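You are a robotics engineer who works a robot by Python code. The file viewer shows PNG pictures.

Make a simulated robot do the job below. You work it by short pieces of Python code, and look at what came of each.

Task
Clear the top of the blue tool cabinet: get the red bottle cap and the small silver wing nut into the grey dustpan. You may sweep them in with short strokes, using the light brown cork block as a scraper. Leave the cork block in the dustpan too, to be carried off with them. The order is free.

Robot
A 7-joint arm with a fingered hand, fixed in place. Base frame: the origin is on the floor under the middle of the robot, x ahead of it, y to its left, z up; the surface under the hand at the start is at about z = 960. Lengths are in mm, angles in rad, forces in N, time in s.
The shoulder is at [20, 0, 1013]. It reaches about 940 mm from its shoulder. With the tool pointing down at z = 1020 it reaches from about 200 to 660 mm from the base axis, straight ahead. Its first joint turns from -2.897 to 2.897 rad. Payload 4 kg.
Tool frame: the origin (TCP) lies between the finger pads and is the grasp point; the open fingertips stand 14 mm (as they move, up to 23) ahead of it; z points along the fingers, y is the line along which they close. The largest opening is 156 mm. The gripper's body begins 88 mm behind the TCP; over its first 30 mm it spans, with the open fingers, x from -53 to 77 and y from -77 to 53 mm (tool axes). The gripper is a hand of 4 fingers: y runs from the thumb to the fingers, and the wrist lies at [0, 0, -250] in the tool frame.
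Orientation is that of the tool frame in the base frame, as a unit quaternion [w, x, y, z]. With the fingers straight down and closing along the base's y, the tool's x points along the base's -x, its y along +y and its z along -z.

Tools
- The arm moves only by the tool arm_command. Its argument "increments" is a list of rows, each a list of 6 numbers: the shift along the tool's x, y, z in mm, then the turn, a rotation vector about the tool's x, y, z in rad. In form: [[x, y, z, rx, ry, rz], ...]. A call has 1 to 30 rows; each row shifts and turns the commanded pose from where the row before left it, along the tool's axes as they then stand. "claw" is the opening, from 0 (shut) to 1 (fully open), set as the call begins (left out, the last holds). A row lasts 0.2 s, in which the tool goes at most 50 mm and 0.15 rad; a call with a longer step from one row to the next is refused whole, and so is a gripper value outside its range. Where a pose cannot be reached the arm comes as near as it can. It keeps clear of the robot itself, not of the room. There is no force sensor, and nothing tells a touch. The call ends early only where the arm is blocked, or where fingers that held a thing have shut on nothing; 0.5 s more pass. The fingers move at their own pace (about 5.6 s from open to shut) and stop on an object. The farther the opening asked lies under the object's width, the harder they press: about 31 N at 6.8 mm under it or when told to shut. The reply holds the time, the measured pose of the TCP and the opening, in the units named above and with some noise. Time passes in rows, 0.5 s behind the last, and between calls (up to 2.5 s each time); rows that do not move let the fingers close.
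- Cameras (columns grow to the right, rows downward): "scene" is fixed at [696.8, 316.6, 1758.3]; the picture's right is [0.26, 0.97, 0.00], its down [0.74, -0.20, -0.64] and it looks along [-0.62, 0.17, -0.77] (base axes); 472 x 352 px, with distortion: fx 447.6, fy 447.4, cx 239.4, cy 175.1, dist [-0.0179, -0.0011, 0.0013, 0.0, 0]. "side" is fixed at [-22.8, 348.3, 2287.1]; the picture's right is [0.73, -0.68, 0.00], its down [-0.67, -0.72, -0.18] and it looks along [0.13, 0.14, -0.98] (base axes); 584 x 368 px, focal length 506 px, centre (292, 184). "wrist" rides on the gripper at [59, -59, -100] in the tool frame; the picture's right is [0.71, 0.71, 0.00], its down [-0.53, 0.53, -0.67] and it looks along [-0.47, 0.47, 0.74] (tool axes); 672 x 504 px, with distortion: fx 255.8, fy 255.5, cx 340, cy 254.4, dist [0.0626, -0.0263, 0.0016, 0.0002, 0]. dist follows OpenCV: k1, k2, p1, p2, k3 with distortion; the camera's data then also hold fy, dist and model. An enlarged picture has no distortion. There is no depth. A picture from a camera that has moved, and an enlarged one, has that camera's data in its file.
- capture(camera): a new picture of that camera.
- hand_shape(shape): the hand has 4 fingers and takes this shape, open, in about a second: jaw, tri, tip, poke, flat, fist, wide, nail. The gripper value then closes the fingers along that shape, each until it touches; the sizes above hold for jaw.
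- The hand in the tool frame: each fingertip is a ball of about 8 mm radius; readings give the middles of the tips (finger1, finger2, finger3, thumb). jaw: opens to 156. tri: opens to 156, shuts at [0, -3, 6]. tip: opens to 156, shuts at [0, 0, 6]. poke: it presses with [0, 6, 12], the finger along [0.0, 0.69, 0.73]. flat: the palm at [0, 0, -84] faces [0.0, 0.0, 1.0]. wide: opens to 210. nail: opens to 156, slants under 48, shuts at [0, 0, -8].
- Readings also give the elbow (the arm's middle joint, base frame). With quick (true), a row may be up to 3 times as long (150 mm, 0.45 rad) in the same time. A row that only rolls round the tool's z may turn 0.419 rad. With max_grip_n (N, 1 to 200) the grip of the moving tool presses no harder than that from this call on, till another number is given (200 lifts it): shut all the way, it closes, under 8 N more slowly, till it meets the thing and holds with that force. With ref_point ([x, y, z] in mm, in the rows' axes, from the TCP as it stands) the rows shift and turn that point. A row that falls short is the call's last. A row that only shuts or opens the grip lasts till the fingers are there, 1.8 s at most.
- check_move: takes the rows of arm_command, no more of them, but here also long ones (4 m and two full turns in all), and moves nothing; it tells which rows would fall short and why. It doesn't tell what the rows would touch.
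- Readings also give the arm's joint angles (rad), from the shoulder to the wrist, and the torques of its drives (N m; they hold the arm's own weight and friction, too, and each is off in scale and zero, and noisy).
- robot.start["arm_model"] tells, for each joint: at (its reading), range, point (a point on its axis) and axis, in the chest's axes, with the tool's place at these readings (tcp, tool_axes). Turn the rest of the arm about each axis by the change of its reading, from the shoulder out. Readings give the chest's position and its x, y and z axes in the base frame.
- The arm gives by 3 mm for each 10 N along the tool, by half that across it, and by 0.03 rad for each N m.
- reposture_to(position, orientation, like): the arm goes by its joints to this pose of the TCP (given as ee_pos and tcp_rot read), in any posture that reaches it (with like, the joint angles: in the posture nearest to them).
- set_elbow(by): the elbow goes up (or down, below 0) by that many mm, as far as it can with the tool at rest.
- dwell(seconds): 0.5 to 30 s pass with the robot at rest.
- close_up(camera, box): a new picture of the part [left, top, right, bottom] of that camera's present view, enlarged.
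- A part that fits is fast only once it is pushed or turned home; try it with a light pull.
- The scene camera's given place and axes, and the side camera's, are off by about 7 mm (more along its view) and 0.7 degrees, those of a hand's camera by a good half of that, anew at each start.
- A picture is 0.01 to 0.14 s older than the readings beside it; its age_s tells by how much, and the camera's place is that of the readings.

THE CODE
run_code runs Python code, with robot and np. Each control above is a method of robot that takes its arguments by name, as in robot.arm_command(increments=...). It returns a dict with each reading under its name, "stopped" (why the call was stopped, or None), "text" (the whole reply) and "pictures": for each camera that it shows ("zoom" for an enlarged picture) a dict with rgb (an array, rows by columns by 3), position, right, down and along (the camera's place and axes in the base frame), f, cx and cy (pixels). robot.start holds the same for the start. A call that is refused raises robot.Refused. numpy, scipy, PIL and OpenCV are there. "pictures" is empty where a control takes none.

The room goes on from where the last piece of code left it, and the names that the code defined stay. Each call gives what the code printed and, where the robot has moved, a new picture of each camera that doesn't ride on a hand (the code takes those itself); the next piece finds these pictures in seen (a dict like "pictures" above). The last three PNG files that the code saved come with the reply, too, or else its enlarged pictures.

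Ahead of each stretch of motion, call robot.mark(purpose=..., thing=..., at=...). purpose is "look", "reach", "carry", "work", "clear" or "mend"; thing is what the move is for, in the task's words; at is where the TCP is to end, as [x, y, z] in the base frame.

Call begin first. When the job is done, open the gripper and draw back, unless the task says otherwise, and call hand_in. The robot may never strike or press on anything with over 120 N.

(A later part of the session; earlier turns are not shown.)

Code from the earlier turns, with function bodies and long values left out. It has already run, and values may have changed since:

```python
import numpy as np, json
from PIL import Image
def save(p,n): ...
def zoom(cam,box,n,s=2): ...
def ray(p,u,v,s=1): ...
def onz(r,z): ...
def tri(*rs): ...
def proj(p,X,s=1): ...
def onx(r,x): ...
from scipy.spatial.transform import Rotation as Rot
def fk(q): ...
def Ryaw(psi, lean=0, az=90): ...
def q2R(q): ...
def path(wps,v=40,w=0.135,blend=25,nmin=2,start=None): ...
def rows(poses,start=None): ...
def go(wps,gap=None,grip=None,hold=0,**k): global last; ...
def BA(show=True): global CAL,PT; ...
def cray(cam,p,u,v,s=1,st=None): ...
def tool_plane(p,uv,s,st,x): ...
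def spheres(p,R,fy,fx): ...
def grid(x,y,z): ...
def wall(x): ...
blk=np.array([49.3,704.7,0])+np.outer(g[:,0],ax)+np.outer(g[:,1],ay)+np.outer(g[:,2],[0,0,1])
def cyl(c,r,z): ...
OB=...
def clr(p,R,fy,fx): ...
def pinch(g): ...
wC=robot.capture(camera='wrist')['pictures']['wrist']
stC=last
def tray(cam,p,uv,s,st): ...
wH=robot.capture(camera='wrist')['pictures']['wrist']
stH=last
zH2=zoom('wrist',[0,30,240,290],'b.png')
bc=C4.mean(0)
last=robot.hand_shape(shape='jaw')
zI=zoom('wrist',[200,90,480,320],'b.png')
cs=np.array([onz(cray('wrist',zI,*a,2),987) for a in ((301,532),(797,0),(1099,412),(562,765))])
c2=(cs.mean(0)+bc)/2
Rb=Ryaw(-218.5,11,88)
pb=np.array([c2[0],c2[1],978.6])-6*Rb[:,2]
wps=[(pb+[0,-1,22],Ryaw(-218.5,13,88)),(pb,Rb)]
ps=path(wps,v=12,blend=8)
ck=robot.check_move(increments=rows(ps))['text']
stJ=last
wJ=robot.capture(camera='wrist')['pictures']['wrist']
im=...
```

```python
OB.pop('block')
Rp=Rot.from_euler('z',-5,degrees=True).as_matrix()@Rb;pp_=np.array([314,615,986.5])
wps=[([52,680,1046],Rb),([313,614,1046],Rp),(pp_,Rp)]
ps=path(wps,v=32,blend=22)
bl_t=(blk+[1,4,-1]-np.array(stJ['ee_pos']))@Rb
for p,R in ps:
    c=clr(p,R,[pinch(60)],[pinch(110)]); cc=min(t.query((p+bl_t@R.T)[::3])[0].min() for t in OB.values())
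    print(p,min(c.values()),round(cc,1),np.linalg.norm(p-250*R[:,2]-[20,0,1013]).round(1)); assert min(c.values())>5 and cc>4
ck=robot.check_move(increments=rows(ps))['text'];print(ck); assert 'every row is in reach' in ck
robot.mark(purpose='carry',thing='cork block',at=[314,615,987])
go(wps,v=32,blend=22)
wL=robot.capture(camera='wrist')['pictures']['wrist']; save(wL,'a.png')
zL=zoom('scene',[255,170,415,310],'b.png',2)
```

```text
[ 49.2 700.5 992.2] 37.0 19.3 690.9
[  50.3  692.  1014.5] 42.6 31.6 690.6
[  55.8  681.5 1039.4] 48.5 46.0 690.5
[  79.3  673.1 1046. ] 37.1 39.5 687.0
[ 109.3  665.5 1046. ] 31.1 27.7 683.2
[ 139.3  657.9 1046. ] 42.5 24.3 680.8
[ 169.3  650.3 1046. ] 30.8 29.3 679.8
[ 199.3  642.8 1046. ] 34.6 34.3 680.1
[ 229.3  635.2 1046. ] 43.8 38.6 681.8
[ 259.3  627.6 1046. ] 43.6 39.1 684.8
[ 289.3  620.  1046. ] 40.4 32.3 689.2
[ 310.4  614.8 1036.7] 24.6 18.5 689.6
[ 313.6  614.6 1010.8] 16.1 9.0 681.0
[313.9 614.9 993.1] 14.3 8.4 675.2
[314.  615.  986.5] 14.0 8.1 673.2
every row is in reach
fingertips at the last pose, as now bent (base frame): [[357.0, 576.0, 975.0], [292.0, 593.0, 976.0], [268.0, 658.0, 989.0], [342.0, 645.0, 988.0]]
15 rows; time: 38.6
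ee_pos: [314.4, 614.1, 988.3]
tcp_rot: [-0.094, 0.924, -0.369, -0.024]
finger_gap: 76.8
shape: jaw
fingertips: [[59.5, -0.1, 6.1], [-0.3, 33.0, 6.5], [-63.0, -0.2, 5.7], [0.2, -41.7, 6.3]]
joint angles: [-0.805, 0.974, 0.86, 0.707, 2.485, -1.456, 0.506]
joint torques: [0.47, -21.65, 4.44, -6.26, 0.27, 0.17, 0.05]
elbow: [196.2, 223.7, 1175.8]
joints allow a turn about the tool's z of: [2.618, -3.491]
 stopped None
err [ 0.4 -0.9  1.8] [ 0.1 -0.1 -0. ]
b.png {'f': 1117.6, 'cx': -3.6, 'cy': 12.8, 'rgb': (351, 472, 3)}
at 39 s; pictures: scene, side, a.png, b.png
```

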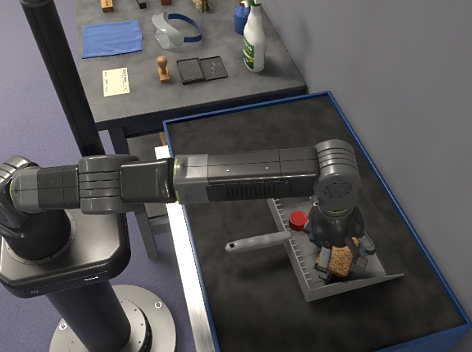

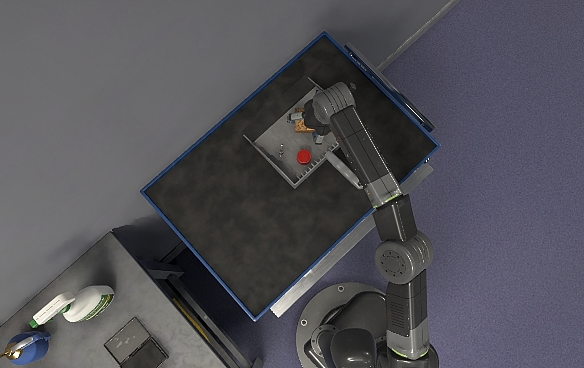

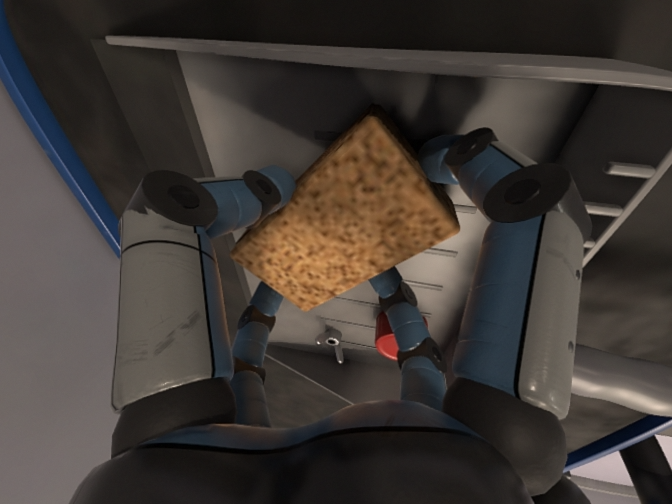

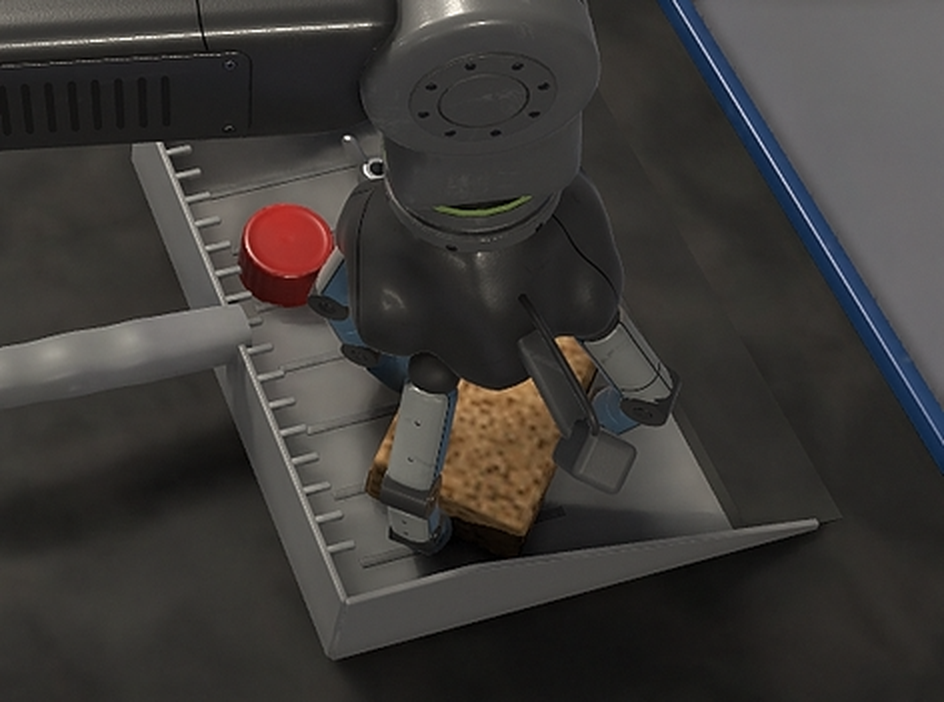

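```python
robot.mark(purpose='clear',thing='cork block',at=[250,520,1130])
go([],gap=121,hold=1)
wM=robot.capture(camera='wrist')['pictures']['wrist']; save(wM,'a.png')
```

```text
1 rows; time: 40.5
ee_pos: [313.9, 615.1, 989.3]
tcp_rot: [-0.092, 0.925, -0.369, -0.026]
finger_gap: 131.8
shape: jaw
fingertips: [[73.5, 0.6, 5.7], [0.4, 73.9, 6.3], [-75.2, 0.6, 7.1], [-0.8, -67.7, 5.5]]
joint angles: [-0.806, 0.977, 0.86, 0.695, 2.487, -1.466, 0.504]
joint torques: [-0.41, -18.85, 3.59, -5.61, 0.2, -0.13, -0.05]
elbow: [196.6, 223.1, 1176.2]
joints allow a turn about the tool's z of: [2.618, -3.491]
 stopped None
err [-0.1  0.1  2.8] [-0.   0.2  0. ]
at 40 s; pictures: scene, side, a.png
```

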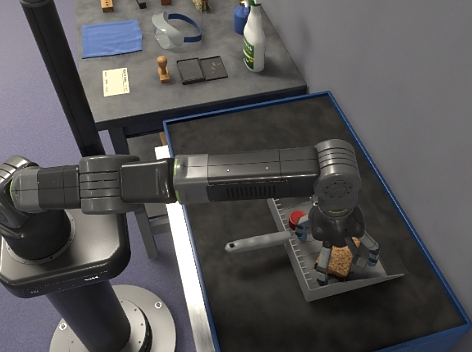

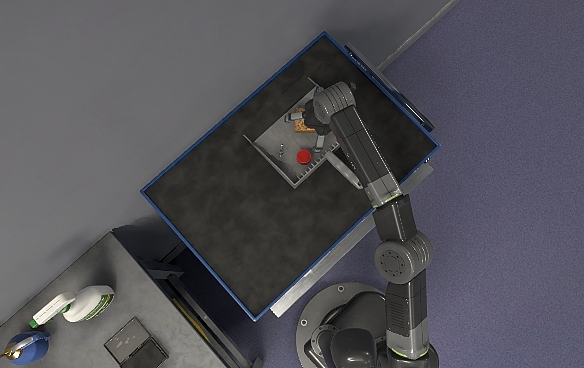

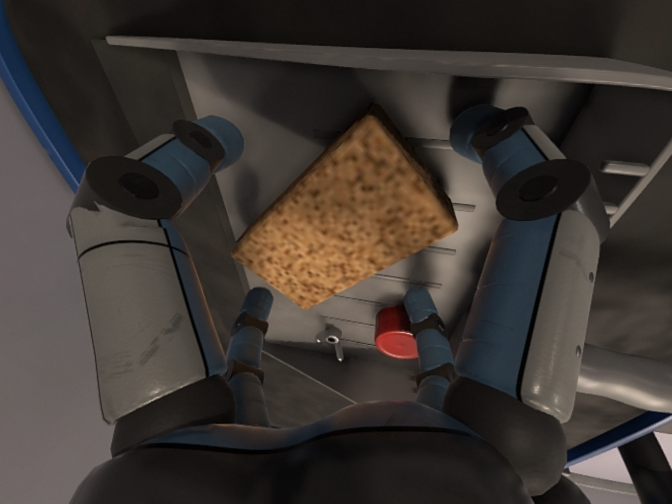

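```python
wps=[([314,615,1048],Rp),([275,535,1150],Rp)]
ps=path(wps,v=32,blend=14)
for p,R in ps:
    c=clr(p,R,[pinch(133)],[pinch(133)]);print(p,min(c.items(),key=lambda x:x[1]),np.linalg.norm(p-250*R[:,2]-[20,0,1013]).round(1)); assert min(c.values())>2
ck=robot.check_move(increments=rows(ps))['text'];print(ck); assert 'every row is in reach' in ck
robot.mark(purpose='clear',thing='cork block',at=[275,535,1150])
go(wps,v=32,blend=14)
wN=robot.capture(camera='wrist')['pictures']['wrist']; save(wN,'a.png')
zZ=zoom('scene',[255,170,415,310],'b.png',2)
zZ2=zoom('side',[235,65,375,200],'c.png',2)
```

```text
[314.  615.  995.7] ('R', 8.7) 676.2
[ 314.  615. 1018.] ('R', 9.1) 684.1
[ 313.1  613.2 1046.1] ('R', 20.9) 693.1
[ 306.   598.6 1069. ] ('handle', 24.7) 687.9
[ 297.6  581.4 1090.8] ('handle', 44.0) 680.9
[ 289.3  564.3 1112.6] ('handle', 67.1) 675.1
[ 281.6  548.4 1132.9] ('handle', 88.7) 670.8
[ 276.8  538.7 1145.3] ('handle', 102.0) 668.6
[ 275.  535. 1150.] ('handle', 107.0) 667.9
every row is in reach
fingertips at the last pose, as now bent (base frame): [[325.0, 489.0, 1137.0], [225.0, 484.0, 1135.0], [223.0, 584.0, 1152.0], [322.0, 584.0, 1155.0]]
9 rows; time: 43.3
ee_pos: [276.0, 534.3, 1150.7]
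tcp_rot: [-0.094, 0.925, -0.367, -0.023]
finger_gap: 121.2
shape: jaw
fingertips: [[68.8, -0.1, 5.5], [-0.3, 68.4, 6.0], [-67.8, 0.3, 5.9], [-0.8, -67.7, 5.5]]
joint angles: [-0.679, 0.679, 0.979, 0.775, 2.581, -1.695, 0.527]
joint torques: [-0.41, -16.7, 3.78, -6.74, 0.21, 0.07, -0.01]
elbow: [172.9, 162.2, 1252.9]
joints allow a turn about the tool's z of: [2.443, -3.665]
 stopped None
err [ 1.  -0.7  0.7] [ 0.1 -0.2  0.2]
b.png {'f': 1117.6, 'cx': -3.6, 'cy': 12.8, 'rgb': (351, 472, 3)}
c.png {'f': 1378.1, 'cx': 256.6, 'cy': 324.4, 'rgb': (368, 584, 3)}
at 43 s; pictures: scene, side, a.png, b.png, c.png
```

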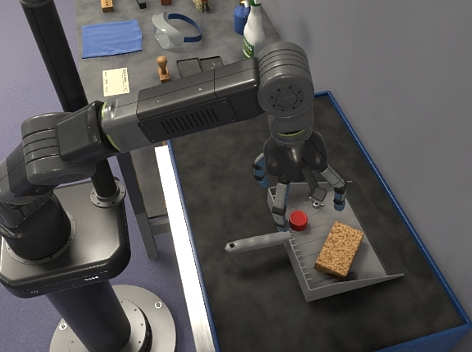

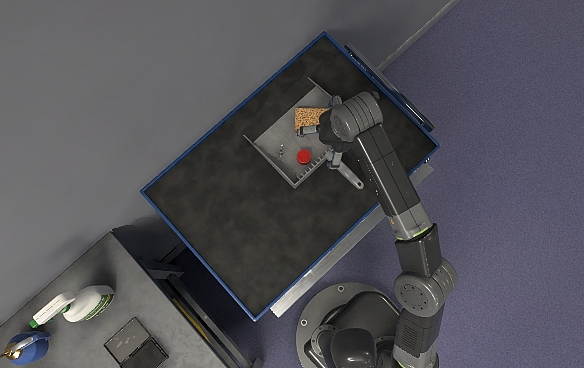

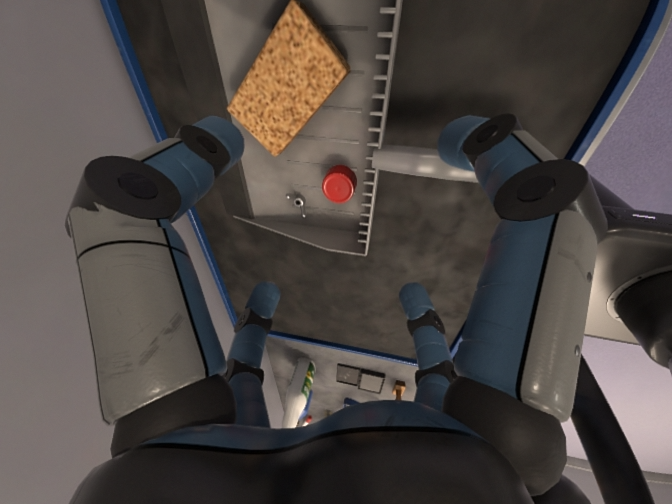

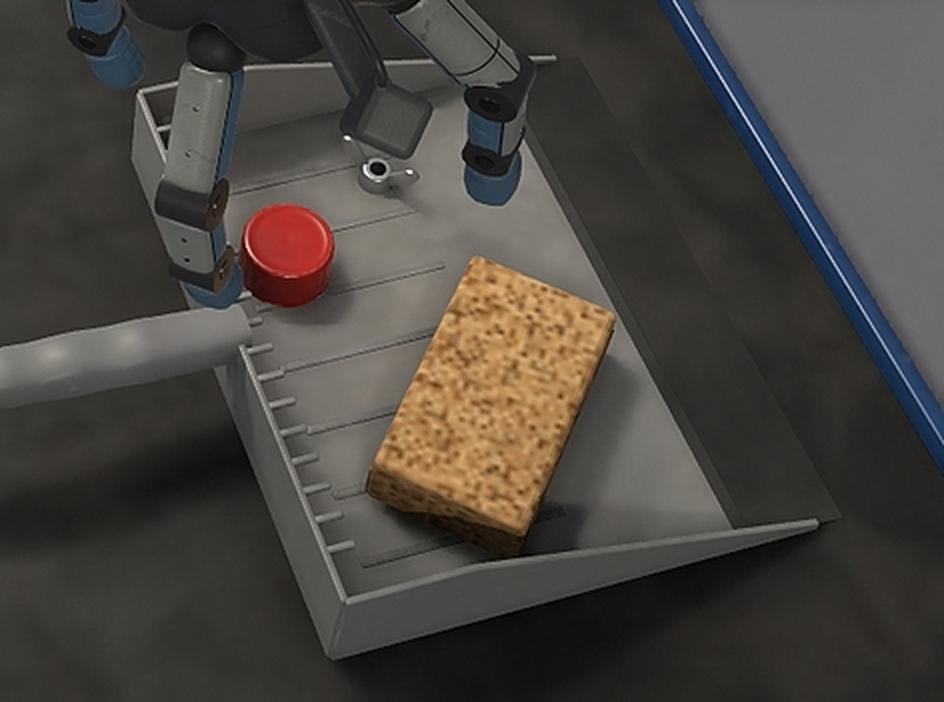

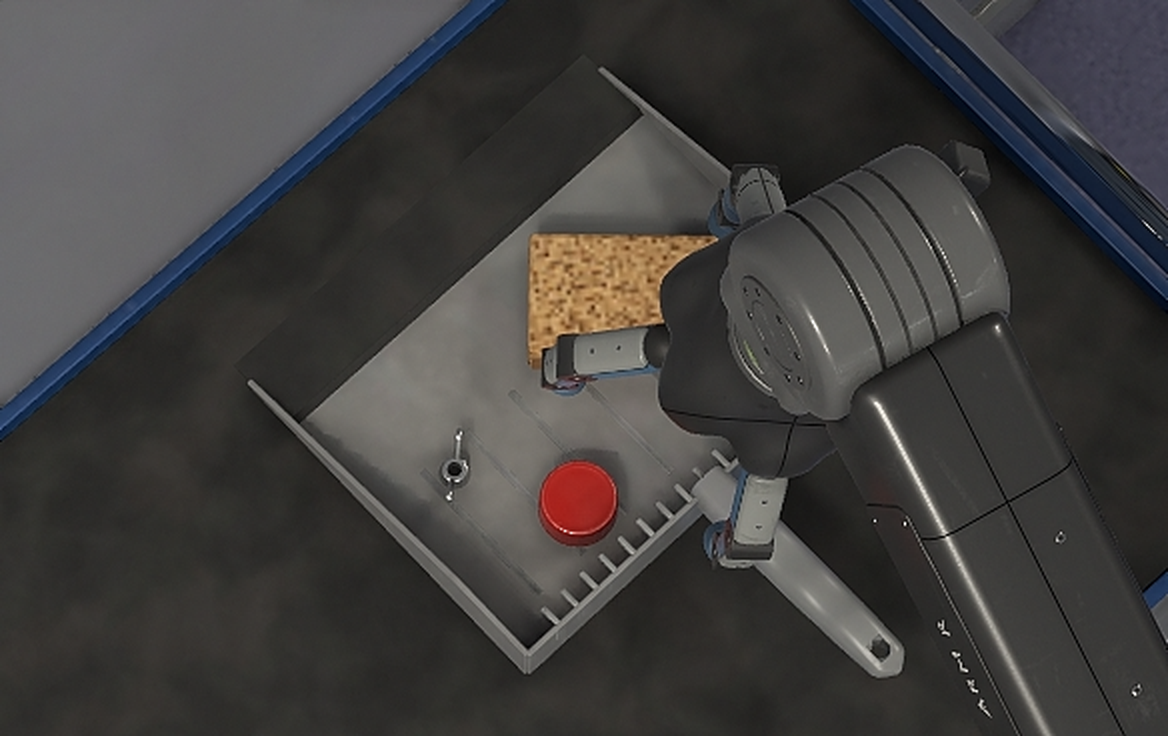

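Request:
hand_in()

```text
Handed in.
```

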